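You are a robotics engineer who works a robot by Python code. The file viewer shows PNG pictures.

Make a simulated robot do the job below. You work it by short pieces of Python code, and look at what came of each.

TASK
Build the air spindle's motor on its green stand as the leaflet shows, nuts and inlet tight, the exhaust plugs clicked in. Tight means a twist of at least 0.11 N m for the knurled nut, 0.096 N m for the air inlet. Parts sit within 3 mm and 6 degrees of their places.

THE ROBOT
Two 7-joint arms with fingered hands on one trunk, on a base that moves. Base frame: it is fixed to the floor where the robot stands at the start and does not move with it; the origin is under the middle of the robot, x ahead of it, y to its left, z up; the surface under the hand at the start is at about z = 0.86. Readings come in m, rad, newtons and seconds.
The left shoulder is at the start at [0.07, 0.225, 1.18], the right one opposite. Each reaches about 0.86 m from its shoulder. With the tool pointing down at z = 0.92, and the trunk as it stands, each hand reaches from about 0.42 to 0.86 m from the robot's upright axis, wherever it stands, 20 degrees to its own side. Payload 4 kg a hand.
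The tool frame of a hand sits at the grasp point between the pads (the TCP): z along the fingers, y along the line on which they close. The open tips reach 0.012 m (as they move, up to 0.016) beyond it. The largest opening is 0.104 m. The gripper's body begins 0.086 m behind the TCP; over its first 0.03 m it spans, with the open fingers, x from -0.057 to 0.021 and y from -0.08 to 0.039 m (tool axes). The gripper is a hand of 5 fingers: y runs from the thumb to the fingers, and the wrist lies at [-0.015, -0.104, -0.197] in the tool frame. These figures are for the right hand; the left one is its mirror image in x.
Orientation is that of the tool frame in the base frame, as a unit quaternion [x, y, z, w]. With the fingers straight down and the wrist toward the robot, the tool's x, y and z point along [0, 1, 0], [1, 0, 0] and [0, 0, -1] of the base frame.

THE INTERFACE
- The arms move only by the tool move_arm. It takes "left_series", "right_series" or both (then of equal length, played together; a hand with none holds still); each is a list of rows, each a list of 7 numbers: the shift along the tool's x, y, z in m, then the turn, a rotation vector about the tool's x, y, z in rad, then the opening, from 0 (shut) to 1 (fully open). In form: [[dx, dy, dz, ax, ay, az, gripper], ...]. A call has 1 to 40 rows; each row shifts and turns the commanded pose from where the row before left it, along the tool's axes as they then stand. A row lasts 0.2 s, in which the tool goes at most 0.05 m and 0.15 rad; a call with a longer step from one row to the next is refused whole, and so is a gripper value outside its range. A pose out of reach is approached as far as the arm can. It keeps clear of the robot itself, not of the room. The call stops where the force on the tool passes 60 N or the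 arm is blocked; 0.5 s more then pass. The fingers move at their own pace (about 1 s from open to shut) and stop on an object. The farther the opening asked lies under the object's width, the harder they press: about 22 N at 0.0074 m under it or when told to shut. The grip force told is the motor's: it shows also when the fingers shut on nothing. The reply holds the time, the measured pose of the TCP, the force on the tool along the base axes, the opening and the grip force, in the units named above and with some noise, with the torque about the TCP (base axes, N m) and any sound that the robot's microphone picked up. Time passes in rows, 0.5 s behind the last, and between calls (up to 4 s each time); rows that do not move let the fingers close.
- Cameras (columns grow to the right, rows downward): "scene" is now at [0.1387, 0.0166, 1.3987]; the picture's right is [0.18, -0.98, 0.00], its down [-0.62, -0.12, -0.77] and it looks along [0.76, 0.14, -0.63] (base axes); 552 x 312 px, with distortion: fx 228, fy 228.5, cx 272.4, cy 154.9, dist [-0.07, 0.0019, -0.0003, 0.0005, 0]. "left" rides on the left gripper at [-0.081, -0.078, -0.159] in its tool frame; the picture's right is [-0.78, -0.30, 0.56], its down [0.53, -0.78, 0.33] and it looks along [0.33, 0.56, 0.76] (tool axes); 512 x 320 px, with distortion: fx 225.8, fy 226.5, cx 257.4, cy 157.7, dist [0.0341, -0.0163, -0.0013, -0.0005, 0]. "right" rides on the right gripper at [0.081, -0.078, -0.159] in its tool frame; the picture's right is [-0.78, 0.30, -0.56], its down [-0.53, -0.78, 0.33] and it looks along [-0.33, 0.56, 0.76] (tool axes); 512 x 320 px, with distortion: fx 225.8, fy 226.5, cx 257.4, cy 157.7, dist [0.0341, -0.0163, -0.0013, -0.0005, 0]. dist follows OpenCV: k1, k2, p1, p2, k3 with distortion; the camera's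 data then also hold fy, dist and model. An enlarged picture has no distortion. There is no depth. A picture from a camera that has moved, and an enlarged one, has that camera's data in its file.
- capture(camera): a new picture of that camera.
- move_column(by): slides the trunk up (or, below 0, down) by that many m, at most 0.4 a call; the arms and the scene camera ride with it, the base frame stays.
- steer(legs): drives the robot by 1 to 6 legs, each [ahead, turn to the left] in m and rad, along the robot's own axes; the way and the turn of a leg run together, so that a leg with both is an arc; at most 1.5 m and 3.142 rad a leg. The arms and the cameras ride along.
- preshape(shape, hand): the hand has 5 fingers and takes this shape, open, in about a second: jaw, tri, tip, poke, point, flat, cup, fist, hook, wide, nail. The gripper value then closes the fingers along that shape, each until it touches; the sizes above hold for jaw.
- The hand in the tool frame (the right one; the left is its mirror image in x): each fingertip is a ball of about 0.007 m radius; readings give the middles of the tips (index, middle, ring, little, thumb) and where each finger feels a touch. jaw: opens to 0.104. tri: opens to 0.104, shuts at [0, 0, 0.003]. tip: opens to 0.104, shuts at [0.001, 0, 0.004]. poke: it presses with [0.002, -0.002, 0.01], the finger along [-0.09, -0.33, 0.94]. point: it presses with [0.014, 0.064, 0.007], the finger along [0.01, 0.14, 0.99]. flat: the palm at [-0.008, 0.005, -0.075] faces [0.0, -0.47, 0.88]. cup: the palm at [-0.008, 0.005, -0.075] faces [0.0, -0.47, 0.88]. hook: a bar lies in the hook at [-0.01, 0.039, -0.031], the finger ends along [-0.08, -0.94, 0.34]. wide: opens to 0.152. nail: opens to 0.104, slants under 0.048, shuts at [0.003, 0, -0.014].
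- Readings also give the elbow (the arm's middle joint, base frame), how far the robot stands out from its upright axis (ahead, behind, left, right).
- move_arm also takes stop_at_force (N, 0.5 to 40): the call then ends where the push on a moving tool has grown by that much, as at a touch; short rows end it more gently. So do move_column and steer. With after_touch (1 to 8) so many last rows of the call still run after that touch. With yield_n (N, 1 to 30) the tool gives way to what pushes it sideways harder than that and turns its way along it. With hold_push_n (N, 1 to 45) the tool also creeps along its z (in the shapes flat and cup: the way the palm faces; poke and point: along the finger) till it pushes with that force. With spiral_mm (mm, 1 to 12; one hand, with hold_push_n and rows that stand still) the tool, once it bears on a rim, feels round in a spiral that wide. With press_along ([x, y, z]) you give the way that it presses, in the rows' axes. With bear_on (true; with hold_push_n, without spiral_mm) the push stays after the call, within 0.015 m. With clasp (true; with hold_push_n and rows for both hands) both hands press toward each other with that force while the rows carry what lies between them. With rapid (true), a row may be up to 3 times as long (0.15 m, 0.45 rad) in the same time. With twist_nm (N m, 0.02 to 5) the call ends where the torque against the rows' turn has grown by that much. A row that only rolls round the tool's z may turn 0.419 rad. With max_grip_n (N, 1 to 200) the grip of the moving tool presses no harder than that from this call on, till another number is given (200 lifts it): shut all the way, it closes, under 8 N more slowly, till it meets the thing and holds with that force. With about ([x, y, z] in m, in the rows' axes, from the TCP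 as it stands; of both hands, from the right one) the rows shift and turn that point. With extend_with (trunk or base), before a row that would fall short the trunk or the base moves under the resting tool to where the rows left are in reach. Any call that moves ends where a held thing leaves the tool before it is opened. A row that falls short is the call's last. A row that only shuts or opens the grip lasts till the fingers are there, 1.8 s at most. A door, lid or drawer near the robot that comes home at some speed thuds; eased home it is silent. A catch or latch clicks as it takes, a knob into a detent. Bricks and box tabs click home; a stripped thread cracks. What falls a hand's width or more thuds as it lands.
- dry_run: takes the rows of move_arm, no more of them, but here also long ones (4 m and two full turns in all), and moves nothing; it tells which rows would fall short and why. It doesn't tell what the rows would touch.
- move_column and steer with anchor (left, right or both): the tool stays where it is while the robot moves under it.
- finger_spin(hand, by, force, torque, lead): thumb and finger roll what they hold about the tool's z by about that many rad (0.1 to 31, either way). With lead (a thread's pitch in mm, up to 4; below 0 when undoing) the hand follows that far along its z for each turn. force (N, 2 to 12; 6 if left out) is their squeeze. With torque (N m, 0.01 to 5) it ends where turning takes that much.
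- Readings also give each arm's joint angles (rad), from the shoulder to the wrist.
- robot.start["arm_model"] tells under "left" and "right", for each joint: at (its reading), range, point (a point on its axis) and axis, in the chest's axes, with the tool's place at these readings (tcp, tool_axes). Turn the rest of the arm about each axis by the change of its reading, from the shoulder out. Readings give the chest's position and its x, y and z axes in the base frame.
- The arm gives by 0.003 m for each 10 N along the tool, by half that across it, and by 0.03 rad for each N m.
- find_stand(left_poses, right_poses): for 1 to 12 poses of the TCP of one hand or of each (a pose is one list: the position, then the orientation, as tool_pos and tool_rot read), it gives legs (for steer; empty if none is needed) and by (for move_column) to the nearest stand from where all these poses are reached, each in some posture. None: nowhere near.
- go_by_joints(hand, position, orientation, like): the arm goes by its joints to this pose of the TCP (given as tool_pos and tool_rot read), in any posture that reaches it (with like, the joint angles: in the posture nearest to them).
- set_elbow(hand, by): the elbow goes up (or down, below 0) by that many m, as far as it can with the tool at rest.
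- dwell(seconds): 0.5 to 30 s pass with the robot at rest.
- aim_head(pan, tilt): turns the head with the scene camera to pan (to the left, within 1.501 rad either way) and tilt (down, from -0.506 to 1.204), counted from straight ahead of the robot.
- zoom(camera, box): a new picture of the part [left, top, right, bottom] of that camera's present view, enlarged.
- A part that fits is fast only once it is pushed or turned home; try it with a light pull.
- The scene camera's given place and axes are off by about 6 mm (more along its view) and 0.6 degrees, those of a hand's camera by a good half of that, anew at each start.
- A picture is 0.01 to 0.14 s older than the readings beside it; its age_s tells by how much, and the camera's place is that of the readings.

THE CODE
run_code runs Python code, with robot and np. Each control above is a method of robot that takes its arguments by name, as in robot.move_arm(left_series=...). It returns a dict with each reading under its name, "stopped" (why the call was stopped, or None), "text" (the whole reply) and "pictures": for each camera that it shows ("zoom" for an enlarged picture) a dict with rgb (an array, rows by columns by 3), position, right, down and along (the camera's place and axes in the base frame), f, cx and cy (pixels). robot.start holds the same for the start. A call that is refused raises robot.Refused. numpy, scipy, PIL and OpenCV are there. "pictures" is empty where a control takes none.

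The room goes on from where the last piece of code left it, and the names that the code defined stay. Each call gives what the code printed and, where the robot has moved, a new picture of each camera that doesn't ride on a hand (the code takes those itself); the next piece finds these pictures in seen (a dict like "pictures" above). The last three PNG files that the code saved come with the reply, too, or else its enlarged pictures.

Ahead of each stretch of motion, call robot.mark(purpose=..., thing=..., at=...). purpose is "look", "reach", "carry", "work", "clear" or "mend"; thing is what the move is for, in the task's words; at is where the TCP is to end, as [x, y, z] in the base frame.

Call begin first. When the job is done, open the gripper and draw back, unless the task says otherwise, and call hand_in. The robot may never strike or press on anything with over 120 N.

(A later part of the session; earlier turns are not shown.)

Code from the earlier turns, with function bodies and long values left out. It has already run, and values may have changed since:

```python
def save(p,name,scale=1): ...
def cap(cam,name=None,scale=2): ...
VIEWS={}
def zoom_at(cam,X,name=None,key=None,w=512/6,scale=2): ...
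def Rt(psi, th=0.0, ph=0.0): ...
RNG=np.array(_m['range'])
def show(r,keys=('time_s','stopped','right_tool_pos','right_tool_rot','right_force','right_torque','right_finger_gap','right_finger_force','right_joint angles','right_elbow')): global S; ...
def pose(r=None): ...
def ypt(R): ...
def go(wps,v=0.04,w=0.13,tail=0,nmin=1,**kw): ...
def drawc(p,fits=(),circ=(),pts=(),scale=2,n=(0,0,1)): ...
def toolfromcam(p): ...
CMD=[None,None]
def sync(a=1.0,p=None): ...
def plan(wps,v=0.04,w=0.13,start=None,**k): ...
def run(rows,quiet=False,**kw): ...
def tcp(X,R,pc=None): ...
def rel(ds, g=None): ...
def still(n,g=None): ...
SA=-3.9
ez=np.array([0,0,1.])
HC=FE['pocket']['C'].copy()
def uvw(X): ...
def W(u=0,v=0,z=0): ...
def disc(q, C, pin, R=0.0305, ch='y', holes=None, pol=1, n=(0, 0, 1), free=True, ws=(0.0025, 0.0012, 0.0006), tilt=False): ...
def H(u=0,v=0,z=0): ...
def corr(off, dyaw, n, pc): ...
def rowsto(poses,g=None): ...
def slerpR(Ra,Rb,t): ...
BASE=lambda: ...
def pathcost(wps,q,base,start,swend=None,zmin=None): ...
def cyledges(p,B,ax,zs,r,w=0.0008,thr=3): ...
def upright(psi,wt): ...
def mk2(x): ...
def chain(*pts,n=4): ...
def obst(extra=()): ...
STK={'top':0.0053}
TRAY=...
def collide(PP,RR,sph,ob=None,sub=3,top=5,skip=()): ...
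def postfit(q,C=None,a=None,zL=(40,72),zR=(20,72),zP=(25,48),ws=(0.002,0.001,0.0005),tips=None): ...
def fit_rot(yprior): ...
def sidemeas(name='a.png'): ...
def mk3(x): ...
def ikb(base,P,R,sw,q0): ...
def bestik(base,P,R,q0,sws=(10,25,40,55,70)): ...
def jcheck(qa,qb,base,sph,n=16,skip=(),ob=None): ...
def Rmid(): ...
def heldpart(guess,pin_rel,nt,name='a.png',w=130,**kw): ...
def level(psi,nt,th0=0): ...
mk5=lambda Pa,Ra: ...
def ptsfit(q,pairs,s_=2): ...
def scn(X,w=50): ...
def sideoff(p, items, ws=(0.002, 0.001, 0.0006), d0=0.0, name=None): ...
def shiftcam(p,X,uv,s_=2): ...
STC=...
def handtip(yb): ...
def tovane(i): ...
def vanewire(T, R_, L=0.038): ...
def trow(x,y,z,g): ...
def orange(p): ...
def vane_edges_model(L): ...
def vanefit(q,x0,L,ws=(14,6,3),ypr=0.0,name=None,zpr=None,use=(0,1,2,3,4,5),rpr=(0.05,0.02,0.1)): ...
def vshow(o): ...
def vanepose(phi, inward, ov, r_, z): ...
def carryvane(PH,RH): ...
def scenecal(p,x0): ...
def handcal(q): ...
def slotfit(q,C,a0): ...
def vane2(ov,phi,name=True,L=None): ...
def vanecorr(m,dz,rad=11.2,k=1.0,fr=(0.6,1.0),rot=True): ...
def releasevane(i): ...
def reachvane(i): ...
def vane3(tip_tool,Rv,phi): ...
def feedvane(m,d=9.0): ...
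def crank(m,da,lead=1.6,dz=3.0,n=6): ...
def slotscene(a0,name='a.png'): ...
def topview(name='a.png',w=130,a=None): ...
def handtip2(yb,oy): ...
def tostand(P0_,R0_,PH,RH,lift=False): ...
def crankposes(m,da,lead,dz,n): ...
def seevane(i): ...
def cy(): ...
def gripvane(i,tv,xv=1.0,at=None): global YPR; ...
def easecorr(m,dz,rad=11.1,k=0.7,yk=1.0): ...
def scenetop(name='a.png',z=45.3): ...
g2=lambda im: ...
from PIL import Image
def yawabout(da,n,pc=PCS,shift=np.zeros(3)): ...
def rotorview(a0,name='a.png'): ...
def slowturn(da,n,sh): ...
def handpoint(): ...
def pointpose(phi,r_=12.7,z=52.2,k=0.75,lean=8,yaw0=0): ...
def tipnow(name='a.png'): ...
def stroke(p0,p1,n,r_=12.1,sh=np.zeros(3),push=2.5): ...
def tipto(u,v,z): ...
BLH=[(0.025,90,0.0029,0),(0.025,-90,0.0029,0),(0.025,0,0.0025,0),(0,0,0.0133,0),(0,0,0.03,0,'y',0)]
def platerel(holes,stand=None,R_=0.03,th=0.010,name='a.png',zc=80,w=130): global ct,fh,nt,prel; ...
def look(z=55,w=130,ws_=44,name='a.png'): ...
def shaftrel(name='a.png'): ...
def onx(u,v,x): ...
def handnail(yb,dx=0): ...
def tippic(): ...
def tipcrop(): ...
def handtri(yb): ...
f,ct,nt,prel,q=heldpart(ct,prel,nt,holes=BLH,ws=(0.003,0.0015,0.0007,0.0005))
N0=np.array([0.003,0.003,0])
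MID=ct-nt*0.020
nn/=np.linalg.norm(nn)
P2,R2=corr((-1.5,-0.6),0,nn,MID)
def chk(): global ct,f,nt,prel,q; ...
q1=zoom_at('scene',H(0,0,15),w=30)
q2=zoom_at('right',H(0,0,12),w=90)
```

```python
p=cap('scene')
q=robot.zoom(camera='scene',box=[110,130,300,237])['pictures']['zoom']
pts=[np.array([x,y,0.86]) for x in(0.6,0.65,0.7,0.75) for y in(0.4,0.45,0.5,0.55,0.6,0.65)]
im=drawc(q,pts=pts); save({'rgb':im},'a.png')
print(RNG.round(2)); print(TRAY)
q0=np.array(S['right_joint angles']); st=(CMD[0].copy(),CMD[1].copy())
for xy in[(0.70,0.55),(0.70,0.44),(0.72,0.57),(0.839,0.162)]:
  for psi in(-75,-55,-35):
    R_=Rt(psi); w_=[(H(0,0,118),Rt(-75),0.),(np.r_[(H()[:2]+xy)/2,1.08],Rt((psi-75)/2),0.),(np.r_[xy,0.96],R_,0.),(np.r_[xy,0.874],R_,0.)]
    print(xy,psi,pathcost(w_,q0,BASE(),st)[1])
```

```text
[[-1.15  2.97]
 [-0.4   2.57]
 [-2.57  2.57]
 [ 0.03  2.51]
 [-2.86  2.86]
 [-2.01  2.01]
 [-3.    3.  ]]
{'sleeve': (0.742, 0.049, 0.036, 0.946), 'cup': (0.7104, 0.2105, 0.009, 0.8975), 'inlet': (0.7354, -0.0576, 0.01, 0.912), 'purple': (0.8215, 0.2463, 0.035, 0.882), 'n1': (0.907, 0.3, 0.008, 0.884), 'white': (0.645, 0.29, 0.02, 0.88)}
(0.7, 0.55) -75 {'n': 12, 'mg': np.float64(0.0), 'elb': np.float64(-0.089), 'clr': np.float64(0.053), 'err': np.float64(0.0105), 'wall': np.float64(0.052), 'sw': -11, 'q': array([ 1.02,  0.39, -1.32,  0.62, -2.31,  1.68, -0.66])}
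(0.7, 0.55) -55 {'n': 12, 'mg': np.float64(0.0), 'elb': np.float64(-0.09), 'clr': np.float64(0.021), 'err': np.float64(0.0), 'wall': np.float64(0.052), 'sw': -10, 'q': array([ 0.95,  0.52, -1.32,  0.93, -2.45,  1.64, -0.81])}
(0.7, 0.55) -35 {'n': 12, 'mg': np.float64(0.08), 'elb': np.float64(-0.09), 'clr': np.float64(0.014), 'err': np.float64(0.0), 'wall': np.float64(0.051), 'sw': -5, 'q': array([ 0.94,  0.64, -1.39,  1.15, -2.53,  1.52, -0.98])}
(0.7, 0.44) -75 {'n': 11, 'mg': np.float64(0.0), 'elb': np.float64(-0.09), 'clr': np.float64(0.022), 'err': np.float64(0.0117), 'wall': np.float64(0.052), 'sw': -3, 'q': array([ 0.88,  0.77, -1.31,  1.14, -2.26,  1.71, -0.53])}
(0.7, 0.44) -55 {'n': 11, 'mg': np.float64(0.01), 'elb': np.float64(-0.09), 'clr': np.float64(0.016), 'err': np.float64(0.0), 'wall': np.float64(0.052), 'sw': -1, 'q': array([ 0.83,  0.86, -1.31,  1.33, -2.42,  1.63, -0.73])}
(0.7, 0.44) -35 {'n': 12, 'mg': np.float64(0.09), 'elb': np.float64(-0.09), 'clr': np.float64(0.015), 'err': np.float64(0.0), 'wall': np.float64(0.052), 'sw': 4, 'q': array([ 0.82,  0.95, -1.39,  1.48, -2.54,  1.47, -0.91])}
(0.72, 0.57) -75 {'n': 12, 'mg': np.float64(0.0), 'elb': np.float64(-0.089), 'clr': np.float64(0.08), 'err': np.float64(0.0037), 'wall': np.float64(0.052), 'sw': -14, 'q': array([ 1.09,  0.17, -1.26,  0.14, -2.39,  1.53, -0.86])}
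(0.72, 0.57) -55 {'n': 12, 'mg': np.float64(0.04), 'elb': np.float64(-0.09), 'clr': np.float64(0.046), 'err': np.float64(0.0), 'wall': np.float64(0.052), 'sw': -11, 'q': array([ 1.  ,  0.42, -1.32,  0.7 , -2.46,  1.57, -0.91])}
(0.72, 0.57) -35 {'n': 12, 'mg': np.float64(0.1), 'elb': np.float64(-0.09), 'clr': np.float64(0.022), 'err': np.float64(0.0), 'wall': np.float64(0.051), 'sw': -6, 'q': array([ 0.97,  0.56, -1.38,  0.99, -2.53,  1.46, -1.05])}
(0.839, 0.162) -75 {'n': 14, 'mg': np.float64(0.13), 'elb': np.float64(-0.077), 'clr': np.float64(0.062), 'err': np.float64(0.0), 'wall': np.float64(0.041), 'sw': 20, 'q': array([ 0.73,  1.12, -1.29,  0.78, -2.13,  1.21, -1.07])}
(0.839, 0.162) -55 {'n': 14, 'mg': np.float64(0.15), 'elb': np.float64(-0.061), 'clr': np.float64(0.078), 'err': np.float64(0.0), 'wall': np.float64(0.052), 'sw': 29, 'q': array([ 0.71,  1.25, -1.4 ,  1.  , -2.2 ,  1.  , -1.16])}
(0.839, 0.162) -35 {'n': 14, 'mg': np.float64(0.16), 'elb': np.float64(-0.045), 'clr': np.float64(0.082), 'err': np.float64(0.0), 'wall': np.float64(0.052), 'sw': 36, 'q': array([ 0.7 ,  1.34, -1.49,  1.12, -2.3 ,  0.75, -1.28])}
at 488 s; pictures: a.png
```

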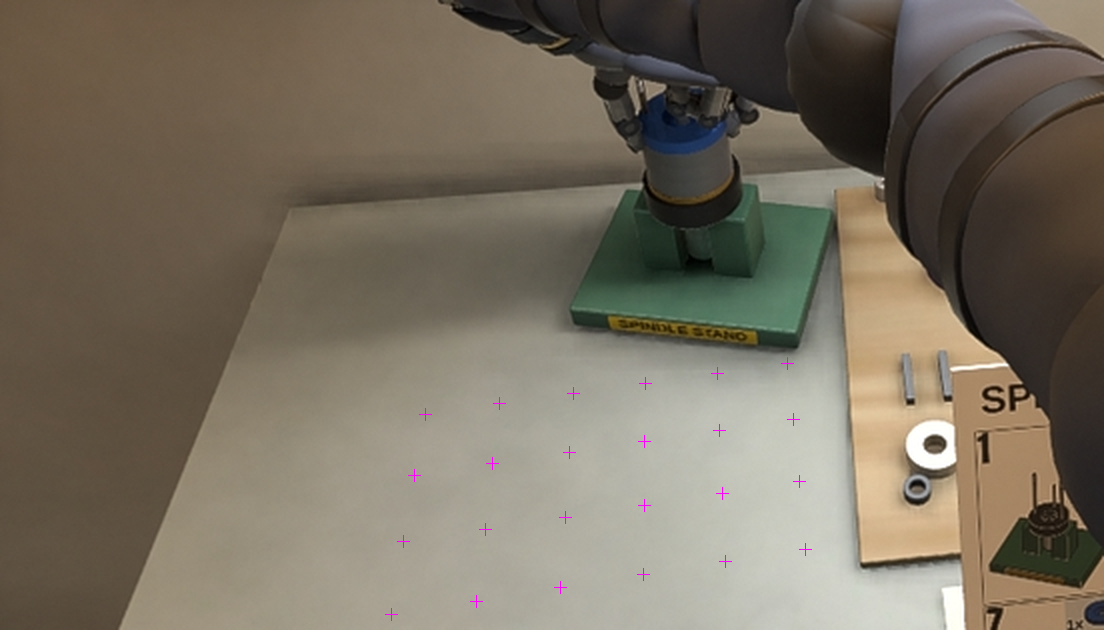

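```python
for xy in[(0.70,0.50),(0.71,0.40),(0.72,0.58),(0.79,0.165),(0.85,0.16),(0.80,0.31)]:
  for psi in(-55,-20,10,35):
    R_=Rt(psi); w_=[(H(0,0,85),Rt(-72,3),0.),(H(0,0,118),Rt(-70,4),0.),(np.r_[(H()[:2]+xy)/2,1.07],Rt((psi-70)/2),0.),(np.r_[xy,0.96],R_,0.),(np.r_[xy,0.874],R_,0.)]
    inf=pathcost(w_,q0,BASE(),st)[1]; print(xy,psi,{k:(float(v) if k!='q' else v) for k,v in inf.items()})
```

```text
(0.7, 0.5) -55 {'n': 11.0, 'mg': 0.04, 'elb': -0.095, 'clr': 0.012, 'err': 0.0, 'wall': 0.062, 'sw': -6.0, 'q': array([ 0.9 ,  0.68, -1.32,  1.14, -2.44,  1.65, -0.77])}
(0.7, 0.5) -20 {'n': 12.0, 'mg': 0.18, 'elb': -0.094, 'clr': 0.017, 'err': 0.0, 'wall': 0.062, 'sw': 2.0, 'q': array([ 0.88,  0.87, -1.43,  1.43, -2.61,  1.37, -1.09])}
(0.7, 0.5) 10 {'n': 16.0, 'mg': 0.14, 'elb': -0.093, 'clr': 0.016, 'err': 0.0, 'wall': 0.062, 'sw': 8.0, 'q': array([ 0.85,  1.01, -1.47,  1.54, -2.72,  1.02, -1.42])}
(0.7, 0.5) 35 {'n': 20.0, 'mg': 0.18, 'elb': -0.086, 'clr': 0.025, 'err': 0.0, 'wall': 0.062, 'sw': 13.0, 'q': array([ 0.83,  1.1 , -1.47,  1.53, -2.68,  0.66, -1.82])}
(0.71, 0.4) -55 {'n': 11.0, 'mg': 0.08, 'elb': -0.095, 'clr': 0.023, 'err': 0.0, 'wall': 0.062, 'sw': 3.0, 'q': array([ 0.8 ,  0.96, -1.32,  1.38, -2.41,  1.57, -0.73])}
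(0.71, 0.4) -20 {'n': 12.0, 'mg': 0.19, 'elb': -0.091, 'clr': 0.015, 'err': 0.0, 'wall': 0.062, 'sw': 13.0, 'q': array([ 0.78,  1.12, -1.44,  1.6 , -2.63,  1.25, -1.05])}
(0.71, 0.4) 10 {'n': 16.0, 'mg': 0.08, 'elb': -0.071, 'clr': 0.019, 'err': 0.0, 'wall': 0.062, 'sw': 21.0, 'q': array([ 0.76,  1.25, -1.5 ,  1.66, -2.78,  0.86, -1.36])}
(0.71, 0.4) 35 {'n': 20.0, 'mg': 0.09, 'elb': -0.053, 'clr': 0.035, 'err': 0.0, 'wall': 0.062, 'sw': 26.0, 'q': array([ 0.74,  1.32, -1.51,  1.61, -2.78,  0.48, -1.73])}
(0.72, 0.58) -55 {'n': 12.0, 'mg': 0.08, 'elb': -0.094, 'clr': 0.056, 'err': 0.0, 'wall': 0.062, 'sw': -11.0, 'q': array([ 1.02,  0.37, -1.32,  0.63, -2.46,  1.55, -0.93])}
(0.72, 0.58) -20 {'n': 12.0, 'mg': 0.19, 'elb': -0.094, 'clr': 0.02, 'err': 0.0, 'wall': 0.062, 'sw': -4.0, 'q': array([ 0.97,  0.63, -1.42,  1.09, -2.58,  1.34, -1.2 ])}
(0.72, 0.58) 10 {'n': 16.0, 'mg': 0.19, 'elb': -0.093, 'clr': 0.027, 'err': 0.0, 'wall': 0.062, 'sw': 2.0, 'q': array([ 0.94,  0.79, -1.46,  1.27, -2.64,  1.02, -1.54])}
(0.72, 0.58) 35 {'n': 20.0, 'mg': 0.19, 'elb': -0.093, 'clr': 0.032, 'err': 0.0, 'wall': 0.062, 'sw': 5.0, 'q': array([ 0.92,  0.88, -1.46,  1.29, -2.56,  0.69, -1.97])}
(0.79, 0.165) -55 {'n': 14.0, 'mg': 0.18, 'elb': -0.047, 'clr': 0.075, 'err': 0.0, 'wall': 0.062, 'sw': 33.0, 'q': array([ 0.68,  1.36, -1.46,  1.27, -2.27,  1.05, -0.95])}
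(0.79, 0.165) -20 {'n': 14.0, 'mg': 0.2, 'elb': -0.047, 'clr': 0.069, 'err': 0.0, 'wall': 0.062, 'sw': 45.0, 'q': array([ 0.69,  1.48, -1.63,  1.39, -2.57,  0.62, -1.13])}
(0.79, 0.165) 10 {'n': 16.0, 'mg': 0.0, 'elb': -0.031, 'clr': 0.073, 'err': 0.0047, 'wall': 0.062, 'sw': 53.0, 'q': array([ 0.81,  1.53, -1.85,  1.31, -2.86,  0.19, -1.06])}
(0.79, 0.165) 35 {'n': 20.0, 'mg': 0.0, 'elb': -0.023, 'clr': -0.02, 'err': 0.0711, 'wall': 0.062, 'sw': -23.0, 'q': array([ 2.75,  2.21, -2.57,  1.04, -1.64,  0.76, -3.  ])}
(0.85, 0.16) -55 {'n': 14.0, 'mg': 0.19, 'elb': -0.066, 'clr': 0.076, 'err': 0.0, 'wall': 0.057, 'sw': 28.0, 'q': array([ 0.71,  1.22, -1.38,  0.92, -2.19,  0.99, -1.21])}
(0.85, 0.16) -20 {'n': 14.0, 'mg': 0.2, 'elb': -0.049, 'clr': 0.084, 'err': 0.0, 'wall': 0.033, 'sw': 40.0, 'q': array([ 0.69,  1.37, -1.54,  1.08, -2.31,  0.53, -1.47])}
(0.85, 0.16) 10 {'n': 16.0, 'mg': 0.19, 'elb': -0.043, 'clr': 0.087, 'err': 0.0001, 'wall': 0.022, 'sw': 48.0, 'q': array([ 0.67,  1.4 , -1.62,  0.99, -1.51,  0.09, -2.64])}
(0.85, 0.16) 35 {'n': 20.0, 'mg': 0.0, 'elb': -0.047, 'clr': 0.007, 'err': 0.0512, 'wall': 0.022, 'sw': -19.0, 'q': array([ 0.1 ,  1.04,  0.07,  0.55, -1.45,  0.76, -3.  ])}
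(0.8, 0.31) -55 {'n': 10.0, 'mg': 0.17, 'elb': -0.093, 'clr': 0.057, 'err': 0.0, 'wall': 0.062, 'sw': 12.0, 'q': array([ 0.79,  1.06, -1.32,  1.14, -2.35,  1.32, -0.98])}
(0.8, 0.31) -20 {'n': 12.0, 'mg': 0.19, 'elb': -0.073, 'clr': 0.062, 'err': 0.0, 'wall': 0.062, 'sw': 23.0, 'q': array([ 0.76,  1.24, -1.44,  1.35, -2.52,  0.94, -1.26])}
(0.8, 0.31) 10 {'n': 16.0, 'mg': 0.19, 'elb': -0.049, 'clr': 0.068, 'err': 0.0, 'wall': 0.062, 'sw': 30.0, 'q': array([ 0.74,  1.33, -1.5 ,  1.36, -2.59,  0.51, -1.6 ])}
(0.8, 0.31) 35 {'n': 20.0, 'mg': 0.19, 'elb': -0.045, 'clr': 0.078, 'err': 0.0, 'wall': 0.062, 'sw': 35.0, 'q': array([ 0.75,  1.35, -1.55,  1.24, -1.92,  0.15, -2.6 ])}
at 488 s; pictures: none, as the robot has not moved
```

View /pics/002_zoom.png

```text
The path /pics/002_zoom.png does not exist. Please provide a valid path.
```

```python
import os,glob
print(os.getcwd(), sorted(glob.glob('pics/00*'))[:14])
ims=[Image.open(f_).convert('RGB') for f_ in sorted(glob.glob('pics/00[2-8]_zoom.png'))]
print([i.size for i in ims])
w,h=ims[0].size
for k,name in enumerate(['a.png','b.png']):
    sub=ims[k*4:k*4+4]; M=Image.new('RGB',(w*3,h*3))
    for j,i in enumerate(sub): M.paste(i.resize((int(w*1.5),int(h*1.5)),Image.LANCZOS),((j%2)*int(w*1.5),(j//2)*int(h*1.5)))
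    M.save(name)
```

```text
/workdir/runs/start0 ['pics/000_left.json', 'pics/000_left.png', 'pics/000_right.json', 'pics/000_right.png', 'pics/000_scene.json', 'pics/000_scene.png', 'pics/001_scene.json', 'pics/001_scene.png', 'pics/002_zoom.json', 'pics/002_zoom.png', 'pics/003_zoom.json', 'pics/003_zoom.png', 'pics/004_zoom.json', 'pics/004_zoom.png']
[(552, 315), (552, 315), (552, 315), (552, 315), (552, 315), (552, 315), (552, 315)]
at 488 s; pictures: a.png, b.png
```

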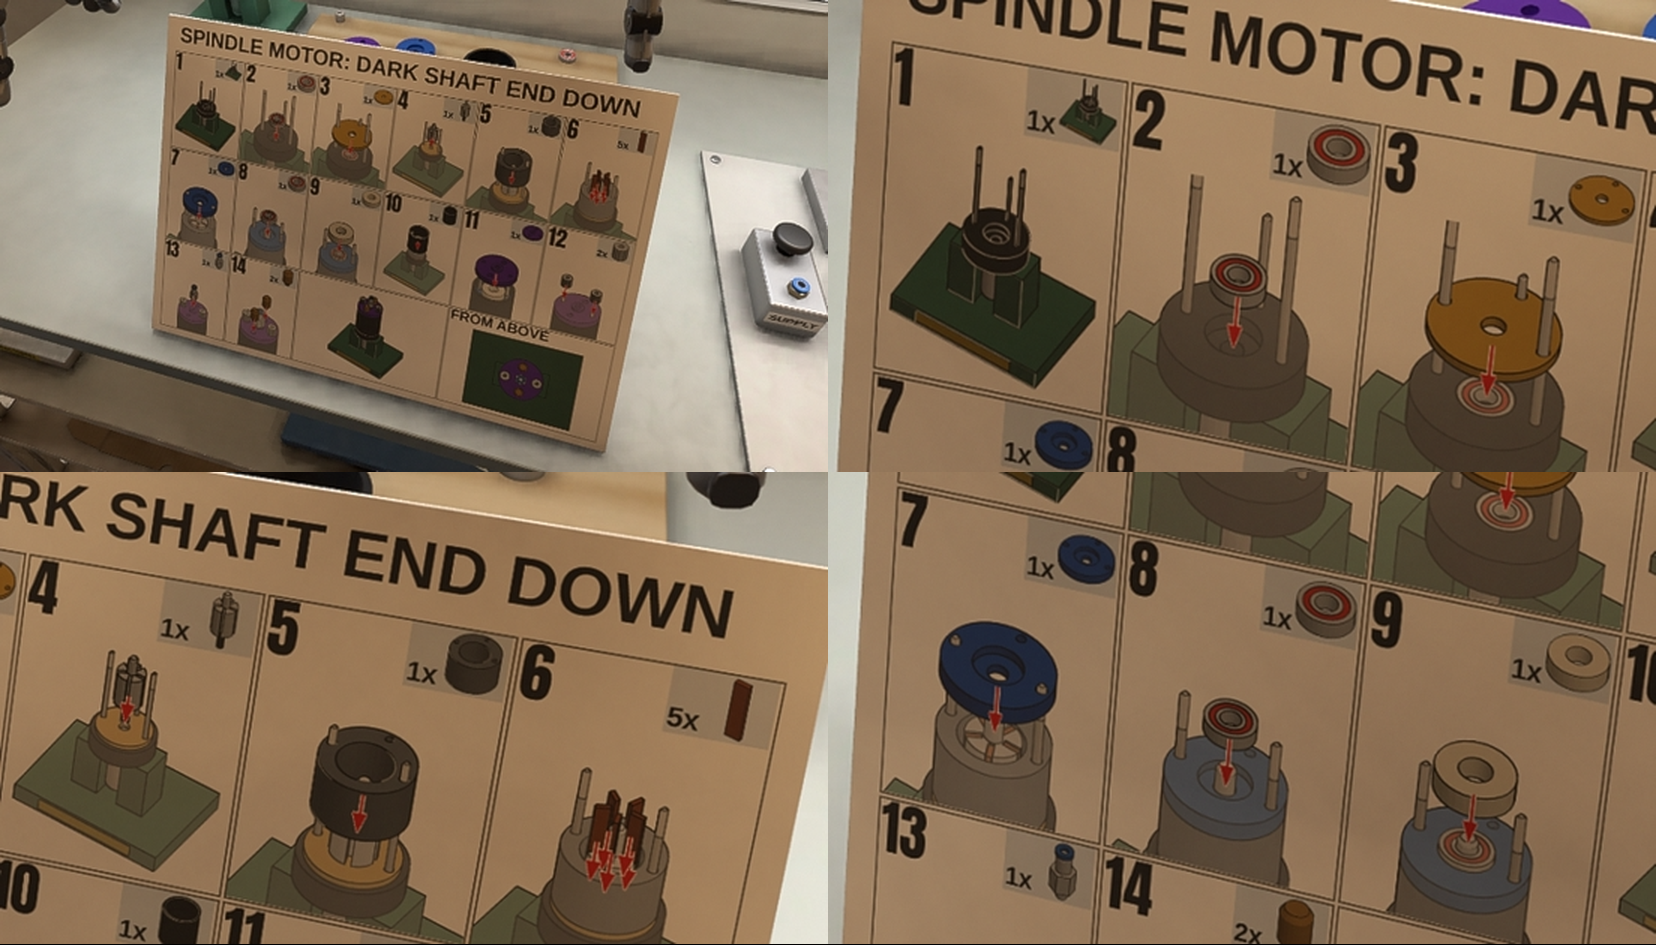

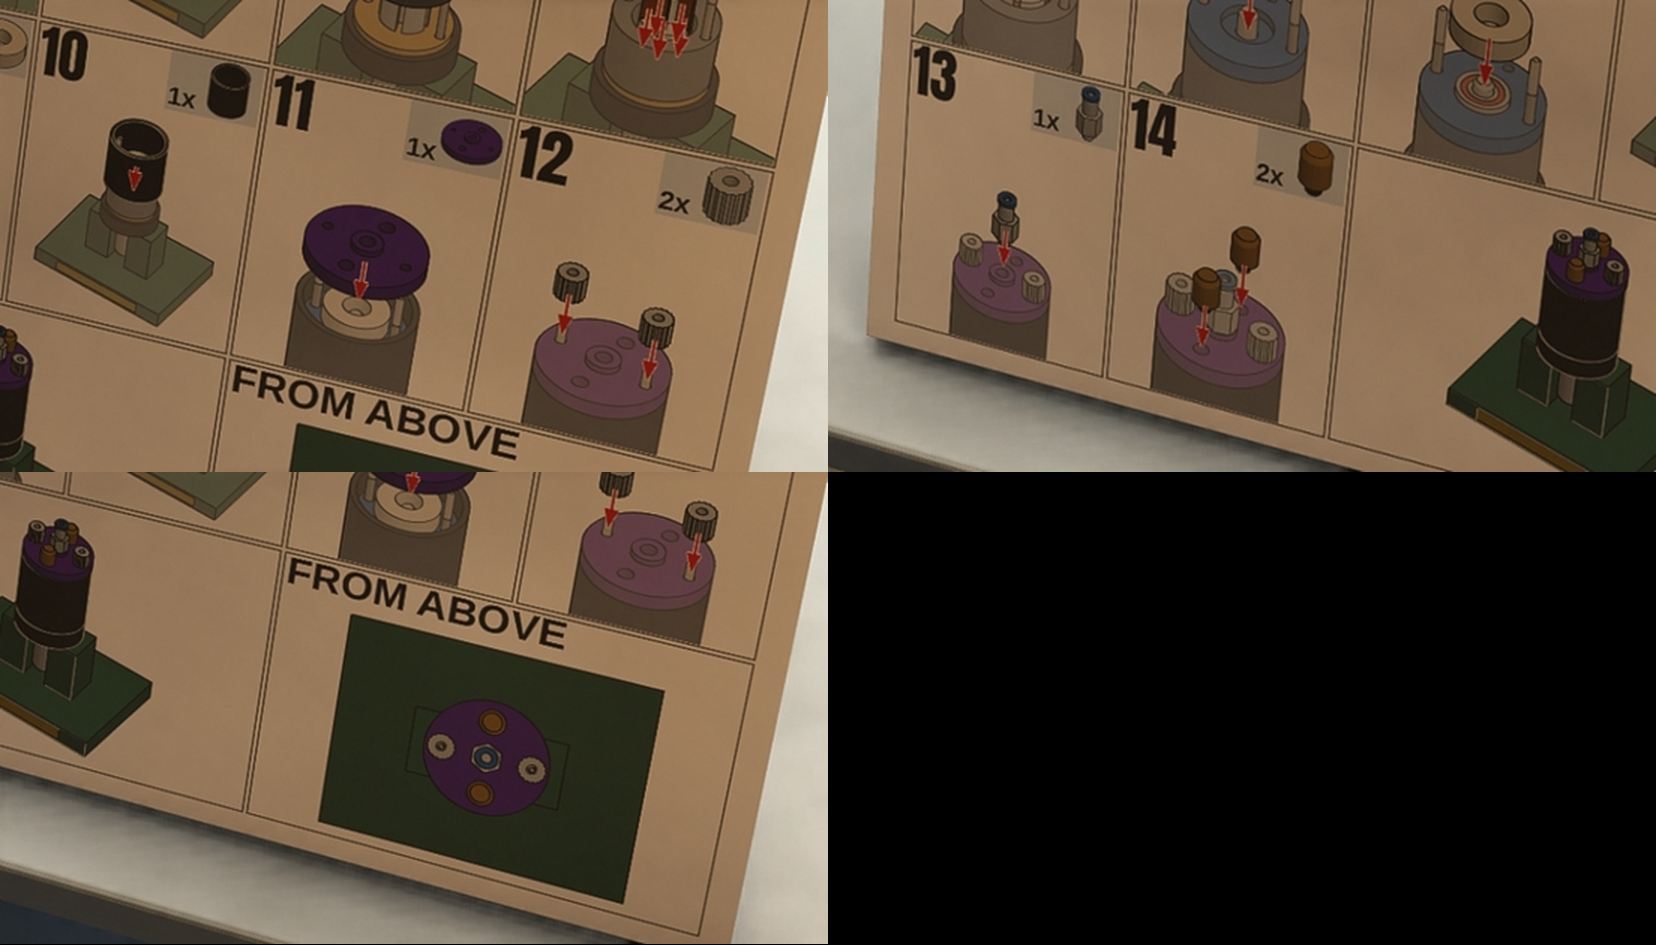

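```python
Rp=Rt(SA-48,0,0); PCp=np.array([0.3,-1.0,2.2])*1e-3
Pp=H(0.2,1.0,55.3)-Rp@PCp
w_=[(Pp,Rp,0.072)]
print(pathcost(w_+[(Pp+W(0,0,58),Rp,0.)],q0,BASE(),st)[1])
rows,PP,RR=plan(w_,0.006,0.06); print(collide(PP,RR,handtri(43)))
robot.mark(purpose='mend',thing='blue plate',at=[float(x) for x in Pp])
run([trow(0,0,0,72)]); sync(0.7)
r=go(w_,0.006,0.06,tail=1)
t,q,fs=shaftrel(); Pq,Rq=toolfromcam(q)
print('plate top in tool',(Rq.T@(fs['C']+ez*0.0553-Pq)*1e3).round(2),ypt(Rq),fs['pin'])
```

```text
{'n': 4, 'mg': np.float64(0.2), 'elb': np.float64(-0.091), 'clr': np.float64(0.089), 'err': np.float64(0.0), 'wall': np.float64(0.062), 'sw': -11, 'q': array([ 1.29,  0.79, -1.24,  0.82, -2.39,  1.81, -1.17])}
[('rodR', np.float64(-0.9), 5, [-27.0, 20.0, -39.0]), ('housing', np.float64(0.6), 5, [0.0, -44.0, 3.0]), ('rodL', np.float64(16.5), 1, [0.0, -44.0, 3.0]), ('pin', np.float64(19.2), 5, [9.0, 43.0, 4.0]), ('wall', np.float64(65.2), 1, [81.0, -78.0, -159.0])]
time_s 489.7 | stopped None | right_tool_pos [0.8517, 0.4438, 1.0122] | right_force [0.0, 0.2, 0.0] | right_torque [0.01, -0.02, -0.01] | right_finger_gap 0.0715 | right_finger_force 0.1 | right_joint angles [1.194, 0.688, -1.229, 0.663, -2.416, 1.695, -0.958] | 
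  >> right_mean force: [-0.04, -0.15, -0.47]
  >> right joints allow a turn about the tool's z of: [0.175, -1.92]
  >> stops so far: 1
  meas-cmd mm [ 0.3 -0.5 -0.4] deg [ 0.19 -0.22 -0.14] ypt [-75.64, 5.5, -0.35] swivel,clear (-10.5, 0.088)
time_s 491.2 | stopped None | right_tool_pos [0.8502, 0.4438, 1.0203] | right_force [-0.5, 0.1, 0.4] | right_torque [0.02, -0.02, 0.0] | right_finger_gap 0.0715 | right_finger_force 0.1 | right_joint angles [1.21, 0.724, -1.25, 0.716, -2.396, 1.684, -1.145] | 
  >> right joints allow a turn about the tool's z of: [0.175, -1.745]
  >> stops so far: 1
  meas-cmd mm [-1.  -0.1 -1.2] deg [ 0.07 -0.34  0.05] ypt [-65.51, 0.34, -0.07] swivel,clear (-9.4, 0.094)
axis at 65.5 in tool [-0.35 -0.64 -9.03] [21, 30, 36, 72, 48] [-2.    0.03  1.05]
plate top in tool [-0.41 -0.64  1.17] (np.float64(-65.62), np.float64(0.34), np.float64(-0.0)) -18.417196694039735
at 491 s; pictures: scene, a.png
```

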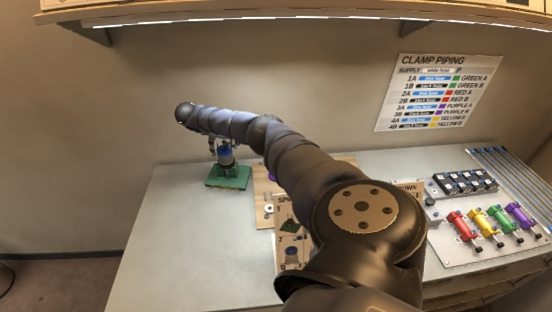

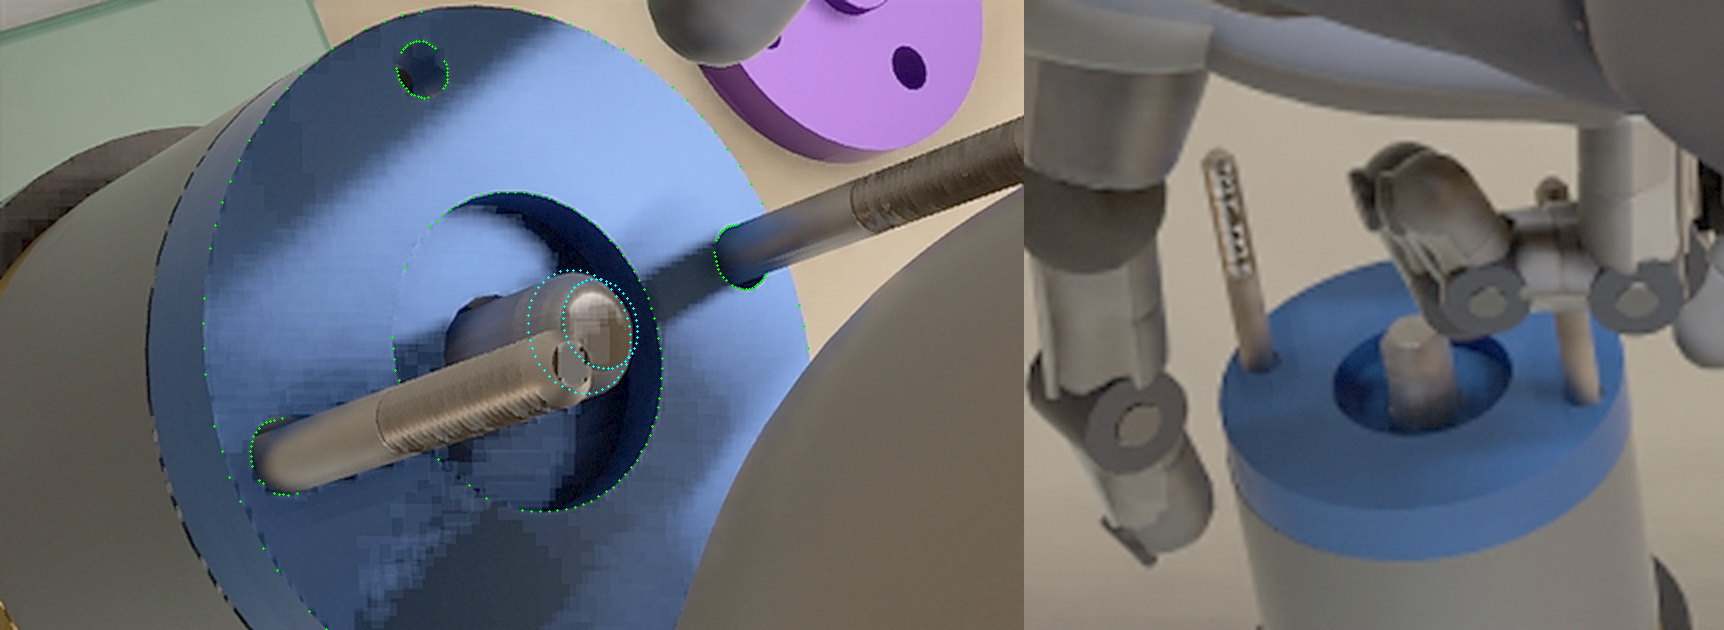

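```python
r=run([trow(0,0,0,0)]*3,max_grip_n=12); print(r['right_fingertips'],r.get('right_touch'))
assert r['right_finger_force']>9
r=run(rel([W(0,0,z) for z in(2,4,5,5,4)],0)+still(2,0),stop_at_force=5)
ct=np.array([-0.4,-0.6,1.2])*1e-3; nt=np.array([0,0,-1.]); prel=47.5
chk()
```

```text
time_s 493.3 | stopped None | right_tool_pos [0.8517, 0.4451, 1.0214] | right_force [1.8, 1.6, 0.9] | right_torque [0.0, -0.02, -0.02] | right_finger_gap 0.0465 | right_finger_force 12.1 | right_joint angles [1.211, 0.723, -1.25, 0.712, -2.396, 1.684, -1.145] | 
  >> right_mean force: [0.51, 0.51, 0.73]
  >> right_touch: [[0.0079, 0.0274, 0.0041], [-0.0085, 0.0281, 0.0044], -, -, [0.0009, -0.0306, 0.0028]]
  >> right joints allow a turn about the tool's z of: [0.175, -1.745]
  >> stops so far: 1
  meas-cmd mm [ 0.5  1.2 -0.1] deg [ 0.1  -0.45 -0.07] ypt [-65.63, 0.45, -0.1] swivel,clear (-9.4, 0.094)
[[0.008, 0.0282, 0.0037], [-0.009, 0.0304, 0.003], [-0.0253, -0.0066, -0.064], [-0.0355, -0.0078, -0.0684], [0.0019, -0.0315, 0.0031]] [[0.0079, 0.0274, 0.0041], [-0.0085, 0.0281, 0.0044], None, None, [0.0009, -0.0306, 0.0028]]
time_s 494.9 | stopped None | right_tool_pos [0.8515, 0.4448, 1.039] | right_force [0.3, 1.6, -1.7] | right_torque [0.02, 0.03, 0.02] | right_finger_gap 0.0459 | right_finger_force 11.9 | right_joint angles [1.239, 0.742, -1.25, 0.747, -2.393, 1.721, -1.152] | 
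  >> right_mean force: [0.52, 1.92, -1.0]
  >> right_touch: [[0.0078, 0.0268, 0.0042], [-0.0086, 0.028, 0.0035], -, -, [0.0012, -0.0301, 0.0035]]
  >> right joints allow a turn about the tool's z of: [0.175, -1.745]
  >> stops so far: 1
  meas-cmd mm [ 0.3  0.9 -2.5] deg [ 0.05 -0.22  0.05] ypt [-65.51, 0.22, -0.05] swivel,clear (-9.9, 0.102)
[[0.008, 0.0282, 0.0037], [-0.009, 0.0304, 0.003]] [0.0007, -0.0325, 0.0029] [[0.0078, 0.0268, 0.0042], [-0.0086, 0.028, 0.0035], None, None, [0.0012, -0.0301, 0.0035]]
centre in tool mm [-2.   -0.06  2.27] n in tool [-0.0057  0.0022 -1.    ] n world [-0.0089 -0.0057  0.9999] pin rel 48.43 [20, 31, 47, 71, 46]
top [-0.38  0.56 73.8 ] pin -17.16
at 495 s; pictures: scene, a.png
```

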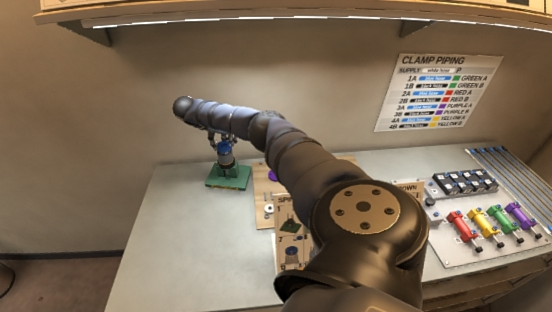

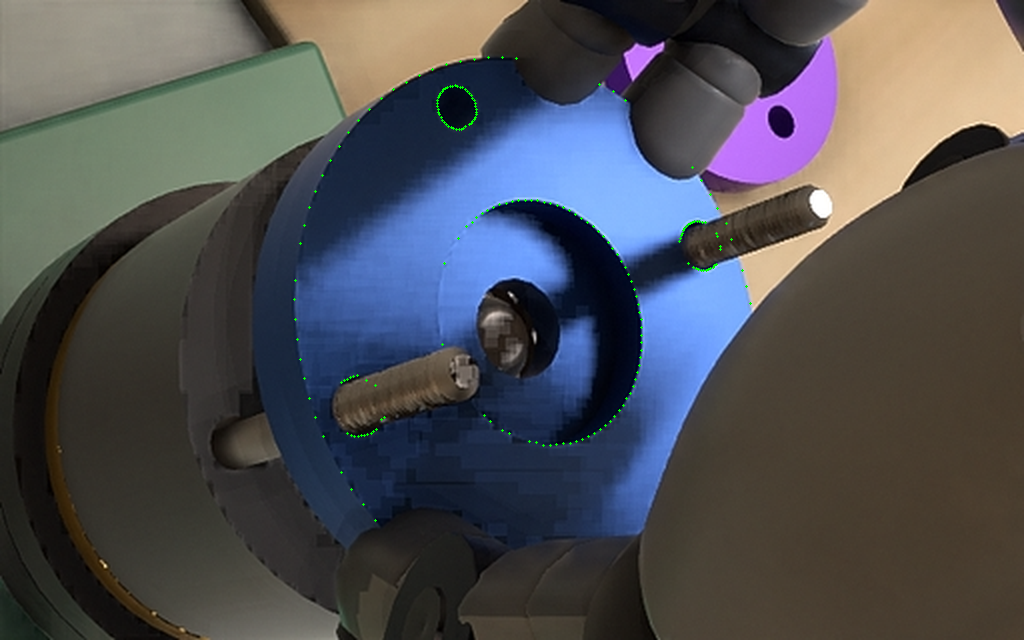

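```python
r=run(rel([np.array([0.0002,0.0012,0.002])]+[W(0,0,z) for z in(4,6,7,8,8,6)],0)+still(1,0),stop_at_force=4)
chk()
PKB=np.array([0.862,0.150]); RKB=level(-58,nt,0)
PLS=np.array([np.r_[ct-nt*0.005+0.024*np.array([np.cos(a),np.sin(a),0]),0.006] for a in np.arange(0,6.28,0.52)])
Pk=tcp(np.r_[PKB,0.8775],RKB,ct)
w_=[(CMD[0]+[0,-0.03,0.008],CMD[1],0.),(np.r_[0.855,0.30,1.04],slerpR(CMD[1],RKB,0.5),0.),(Pk+[0,0.02,0.07],RKB,0.),(Pk+[0,0,0.02],RKB,0.)]
STK['top']=0.0453
print(pathcost(w_+[(Pk,RKB,0.)],np.array(S['right_joint angles']),BASE(),(CMD[0].copy(),CMD[1].copy()))[1])
rows,PP,RR=plan(w_); print(collide(PP,RR,np.vstack([handtri(31),PLS])))
```

```text
time_s 497.2 | stopped None | right_tool_pos [0.8507, 0.4463, 1.0822] | right_force [-0.3, 1.1, 0.0] | right_torque [0.02, -0.01, 0.01] | right_finger_gap 0.0457 | right_finger_force 12.1 | right_joint angles [1.302, 0.775, -1.251, 0.813, -2.389, 1.805, -1.169] | 
  >> right_touch: [[0.0088, 0.0272, 0.0045], [-0.0088, 0.028, 0.0033], -, -, [-0.0001, -0.0297, 0.0037]]
  >> right joints allow a turn about the tool's z of: [0.349, -1.745]
  >> stops so far: 1
  meas-cmd mm [-0.7  1.2 -0.3] deg [ 0.05 -0.22  0.05] ypt [-65.51, 0.22, -0.05] swivel,clear (-11.0, 0.118)
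[[0.008, 0.0282, 0.0037], [-0.0087, 0.03, 0.0046]] [0.0007, -0.0325, 0.0029] [[0.0088, 0.0272, 0.0045], [-0.0088, 0.028, 0.0033], None, None, [-0.0001, -0.0297, 0.0037]]
centre in tool mm [-2.46  0.25  2.3 ] n in tool [-0.0068  0.0035 -1.    ] n world [-0.0098 -0.0072  0.9999] pin rel 49.18 [37, 48, 48, 71, 43]
top [ -0.86  -1.13 113.55] pin -16.44
{'n': 11, 'mg': np.float64(0.18), 'elb': np.float64(-0.087), 'clr': np.float64(0.072), 'err': np.float64(0.0), 'wall': np.float64(0.044), 'sw': 25, 'q': array([ 0.73,  1.18, -1.34,  0.8 , -2.16,  1.02, -1.28])}
[('rodR', np.float64(12.9), 1, [-14.0, 21.0, 7.0]), ('rodL', np.float64(13.5), 1, [9.0, -21.0, 7.0]), ('table', np.float64(18.8), 11, [18.0, -13.0, 7.0]), ('purple', np.float64(32.7), 11, [0.0, -34.0, -2.0]), ('wall', np.float64(46.9), 11, [10.0, 45.0, -38.0])]
at 497 s; pictures: scene, a.png
```

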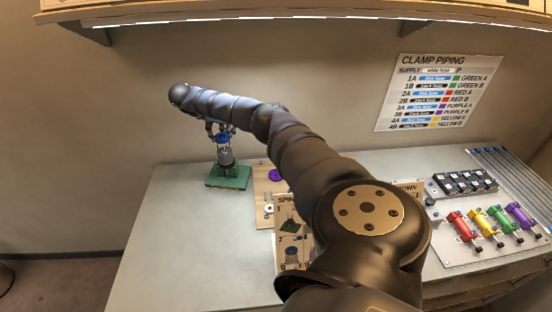

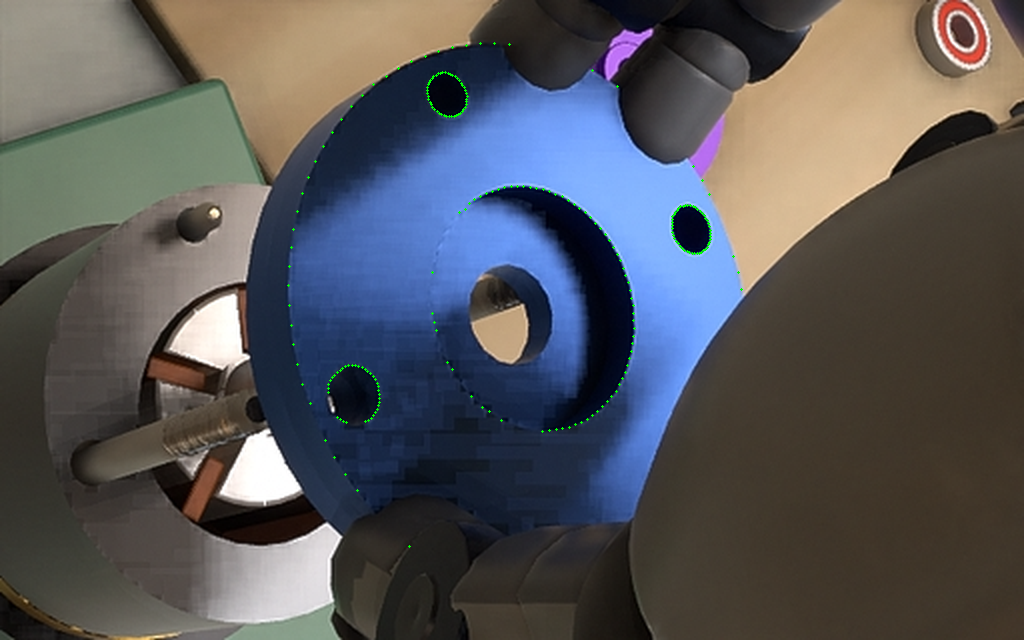

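```python
robot.mark(purpose='mend',thing='blue plate',at=[float(x) for x in Pk])
r=go(w_,v=0.035); assert not r['stopped']
chk()
d=tcp(np.r_[PKB,0.8775],pose()[1],ct)-pose()[0]
r=run(rel([[0,0,z] for z in(-0.007,-0.006,-0.004,-0.002,-0.002,-0.0015,-0.0015)],0),stop_at_force=3)
print(r.get('right_touch')); chk()
```

```text
time_s 500.1 | stopped None | right_tool_pos [0.8657, 0.1524, 0.8989] | right_force [0.4, -0.4, -0.9] | right_torque [0.01, -0.02, -0.03] | right_finger_gap 0.0457 | right_finger_force 12.0 | right_joint angles [0.752, 1.215, -1.323, 0.862, -2.175, 1.058, -1.283] | 
  >> right_touch: [[0.0082, 0.0268, 0.0047], [-0.0088, 0.0277, 0.0046], -, -, [-0.0001, -0.0297, 0.0027]]
  >> right joints allow a turn about the tool's z of: [0.349, -1.047]
  >> stops so far: 1
  meas-cmd mm [ 1.7  0.9 -0.9] deg [ 0.24 -0.14 -0.2 ] ypt [-58.2, -0.14, -0.08] swivel,clear (22.9, 0.083)
[[0.008, 0.0282, 0.0037], [-0.0101, 0.0293, 0.0035]] [0.0007, -0.0325, 0.0029] [[0.0082, 0.0268, 0.0047], [-0.0088, 0.0277, 0.0046], None, None, [-0.0001, -0.0297, 0.0027]]
centre in tool mm [-2.51  0.3   2.55] n in tool [-0.0063  0.0011 -1.    ] n world [-0.0023 -0.0009  1.    ] pin rel 49.25 [48, 48, 48, 87, 41]
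top [ 100.43 -275.65  -67.01] pin -8.97
time_s 501.9 | stopped stopped in row 6 (right hand): the force on the tool changed by as much as was asked; the commanded pose now lies on the row's line, as far along as the tool got | right_tool_pos [0.8648, 0.1521, 0.8805] | right_force [0.3, 0.3, 0.9] | right_torque [-0.02, -0.02, 0.03] | right_finger_gap 0.0459 | right_finger_force 12.0 | right_joint angles [0.733, 1.168, -1.326, 0.796, -2.173, 1.021, -1.285] | 
  >> right_touch: [[0.0091, 0.0275, 0.0051], [-0.0079, 0.0285, 0.0036], -, -, [0.0011, -0.0298, 0.0026]]
  >> right joints allow a turn about the tool's z of: [0.349, -0.873]
  >> stops so far: 1
  >> stopped in row 6 (right hand): the force on the tool changed by as much as was asked; the commanded pose now lies on the row's line, as far along as the tool got
  meas-cmd mm [0.2 0.3 5. ] deg [ 0.07 -0.24 -0.13] ypt [-58.2, -0.06, -0.22] swivel,clear (23.5, 0.071)
[[0.0091, 0.0275, 0.0051], [-0.0079, 0.0285, 0.0036], None, None, [0.0011, -0.0298, 0.0026]]
[[0.008, 0.0282, 0.0037], [-0.0086, 0.03, 0.0049]] [0.0007, -0.0325, 0.0029] [[0.0091, 0.0275, 0.0051], [-0.0079, 0.0285, 0.0036], None, None, [0.0011, -0.0298, 0.0026]]
centre in tool mm [-1.81  0.2   2.4 ] n in tool [-0.0092  0.0027 -1.    ] n world [-0.0076 -0.0044  1.    ] pin rel 48.91 [48, 48, 48, 88, 40]
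top [ 100.76 -275.12  -86.03] pin -9.24
at 502 s; pictures: scene, a.png
```

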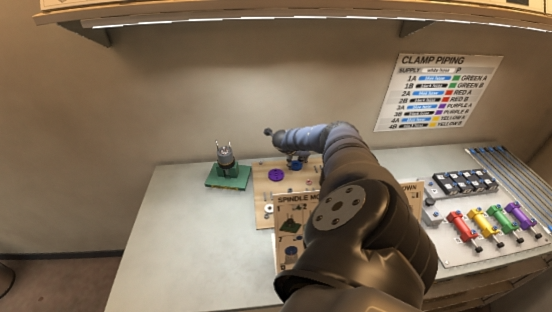

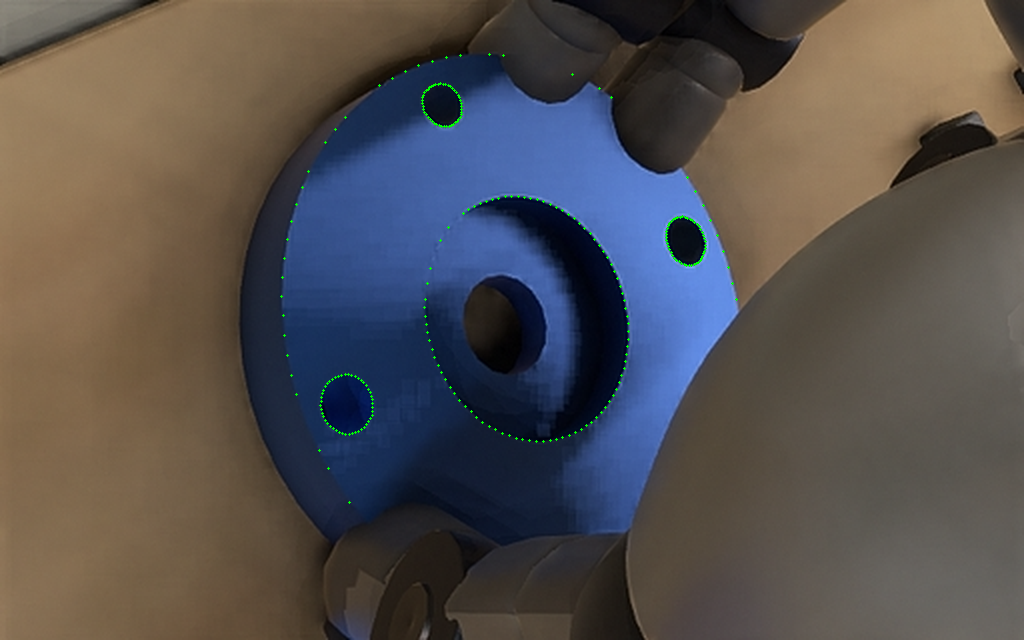

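```python
PLB={'C':f['C'].copy(),'pin':f['pin'],'P':pose()[0].copy(),'R':pose()[1].copy(),'ct':ct.copy()}
TRAY['blue']=(f['C'][0],f['C'][1],0.030,0.8775)
for pr,th in((58,6),(62,6),(66,6),(62,3),(66,3)):
  for T in(24,28,32):
    R_=Rt(SA-pr,th); ax=np.array([0.2,-0.1,3.7])*1e-3; P_=H(0,0,T-3.7)-R_@ax
    print(pr,th,T,collide([P_+ez*0.03,P_],[R_,R_],np.vstack([handtri(43),handtri(31)]),top=2,skip=('housing',)))
```

```text
58 6 24 [('rodR', np.float64(-0.0), 1, [-9.0, 32.0, -80.0]), ('rodL', np.float64(7.7), 1, [0.0, -32.0, 3.0])]
58 6 28 [('rodR', np.float64(0.6), 1, [-9.0, 35.0, -70.0]), ('rodL', np.float64(7.7), 1, [0.0, -32.0, 3.0])]
58 6 32 [('rodR', np.float64(1.2), 1, [-9.0, 31.0, 4.0]), ('rodL', np.float64(7.7), 1, [0.0, -32.0, 3.0])]
62 6 24 [('rodR', np.float64(-0.1), 1, [-9.0, 31.0, 4.0]), ('rodL', np.float64(6.0), 1, [0.0, -32.0, 3.0])]
62 6 28 [('rodR', np.float64(-0.1), 1, [-9.0, 31.0, 4.0]), ('rodL', np.float64(6.0), 1, [0.0, -32.0, 3.0])]
62 6 32 [('rodR', np.float64(-0.1), 1, [-9.0, 31.0, 4.0]), ('rodL', np.float64(6.0), 1, [0.0, -32.0, 3.0])]
66 6 24 [('rodR', np.float64(-1.2), 1, [-9.0, 31.0, 4.0]), ('rodL', np.float64(4.3), 1, [0.0, -32.0, 3.0])]
66 6 28 [('rodR', np.float64(-1.2), 1, [-9.0, 31.0, 4.0]), ('rodL', np.float64(4.3), 1, [0.0, -32.0, 3.0])]
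66 6 32 [('rodR', np.float64(-1.2), 1, [-9.0, 31.0, 4.0]), ('rodL', np.float64(4.3), 1, [0.0, -32.0, 3.0])]
62 3 24 [('rodR', np.float64(-0.7), 1, [-9.0, 32.0, -80.0]), ('rodL', np.float64(6.0), 1, [0.0, -32.0, 3.0])]
62 3 28 [('rodR', np.float64(-0.5), 1, [-9.0, 35.0, -70.0]), ('rodL', np.float64(6.0), 1, [0.0, -32.0, 3.0])]
62 3 32 [('rodR', np.float64(-0.1), 1, [-9.0, 31.0, 4.0]), ('rodL', np.float64(6.0), 1, [0.0, -32.0, 3.0])]
66 3 24 [('rodR', np.float64(-1.2), 1, [-9.0, 31.0, 4.0]), ('rodL', np.float64(4.3), 1, [0.0, -32.0, 3.0])]
66 3 28 [('rodR', np.float64(-1.2), 1, [-9.0, 31.0, 4.0]), ('rodL', np.float64(4.3), 1, [0.0, -32.0, 3.0])]
66 3 32 [('rodR', np.float64(-1.2), 1, [-9.0, 31.0, 4.0]), ('rodL', np.float64(4.3), 1, [0.0, -32.0, 3.0])]
at 502 s; pictures: none, as the robot has not moved
```

```python
Rg=Rt(SA-58,6,0); AX=np.array([0.0,-0.3,3.7])*1e-3
Pg=H(0.3,1.0,27.5)-Rg@AX
robot.mark(purpose='mend',thing='cylinder',at=[float(x) for x in Pg])
r=run([trow(0,0,0,70)]); sync(0.7)
w_=[(CMD[0]+[0,0,0.03],CMD[1],0.072),(CMD[0]+[-0.005,0.06,0.12],slerpR(CMD[1],Rg,0.3),0.077),(H(0,-70,122),slerpR(CMD[1],Rg,0.8),0.077),(Pg+W(0,0,88),Rg,0.077),(Pg+W(0,0,62),Rg,0.077)]
inf=pathcost(w_,np.array(S['right_joint angles']),BASE(),(CMD[0].copy(),CMD[1].copy()))[1]; print(inf)
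rows,PP,RR=plan(w_); cl=collide(PP,RR,handtri(45),skip=('table','blue')); print(cl)
assert inf['mg']>0.05 and cl[0][1]>4
r=go(w_,tail=1)
def cylrel(name='a.png',w=110):
    q=zoom_at('right',H(0,0,45),w=w); fs=disc(q,HC+W(0,0.7,0),SA,holes=STC,ws=(0.003,0.0015,0.0007,0.0005)); Pq,Rq=toolfromcam(q)
    print('stand',(uvw(fs['C']-HC)*1e3).round(2),round(fs['pin'],2),fs['cnt'],'| pad centre rel stand',(uvw(Pq+Rq@AX-fs['C'])*1e3).round(2),[float(x) for x in ypt(Rq)])
    save({'rgb':g2(drawc(q,[fs]))},name); return uvw(Pq+Rq@AX-fs['C'])*1e3,q,fs
o,q,fs=cylrel()
```

```text
time_s 503.4 | stopped None | right_tool_pos [0.8648, 0.1526, 0.8805] | right_force [-0.2, -1.2, 0.8] | right_torque [0.03, -0.01, -0.02] | right_finger_gap 0.0712 | right_finger_force 0.0 | right_joint angles [0.733, 1.168, -1.326, 0.794, -2.173, 1.023, -1.286] | 
  >> right_mean force: [0.17, 0.17, 0.39]
  >> right joints allow a turn about the tool's z of: [0.349, -0.873]
  >> stops so far: 1
  meas-cmd mm [0.2 0.8 0. ] deg [ 0.19 -0.2  -0.13] ypt [-58.2, -0.03, -0.11] swivel,clear (23.6, 0.071)
{'n': 12, 'mg': np.float64(0.13), 'elb': np.float64(-0.082), 'clr': np.float64(0.084), 'err': np.float64(0.0), 'wall': np.float64(0.044), 'sw': -12, 'q': array([ 1.24,  0.76, -1.22,  0.79, -2.41,  1.79, -0.95])}
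[('purple', np.float64(14.0), 1, [0.0, -50.0, -6.0]), ('rodR', np.float64(14.5), 12, [-9.0, 45.0, 4.0]), ('rodL', np.float64(18.6), 12, [0.0, -46.0, 3.0]), ('housing', np.float64(37.0), 12, [-9.0, 45.0, 4.0]), ('wall', np.float64(38.2), 1, [10.0, 59.0, -38.0])]
time_s 506.5 | stopped None | right_tool_pos [0.8492, 0.4448, 1.0562] | right_force [-0.6, 0.3, -0.1] | right_torque [-0.04, 0.0, 0.01] | right_finger_gap 0.0767 | right_finger_force 0.1 | right_joint angles [1.239, 0.757, -1.216, 0.805, -2.41, 1.798, -0.955] | 
  >> right joints allow a turn about the tool's z of: [0.349, -2.094]
  >> stops so far: 1
  meas-cmd mm [-1.6  0.2 -1. ] deg [-0.2  -0.04  0.4 ] ypt [-75.16, 5.99, -0.2] swivel,clear (-11.7, 0.103)
stand [-1.54  0.78  0.86] -18.37 [92, 14, 32, 32, 84] | pad centre rel stand [-0.65 -1.01 88.04] [-75.11, 5.91, -0.3]
at 507 s; pictures: scene, a.png
```

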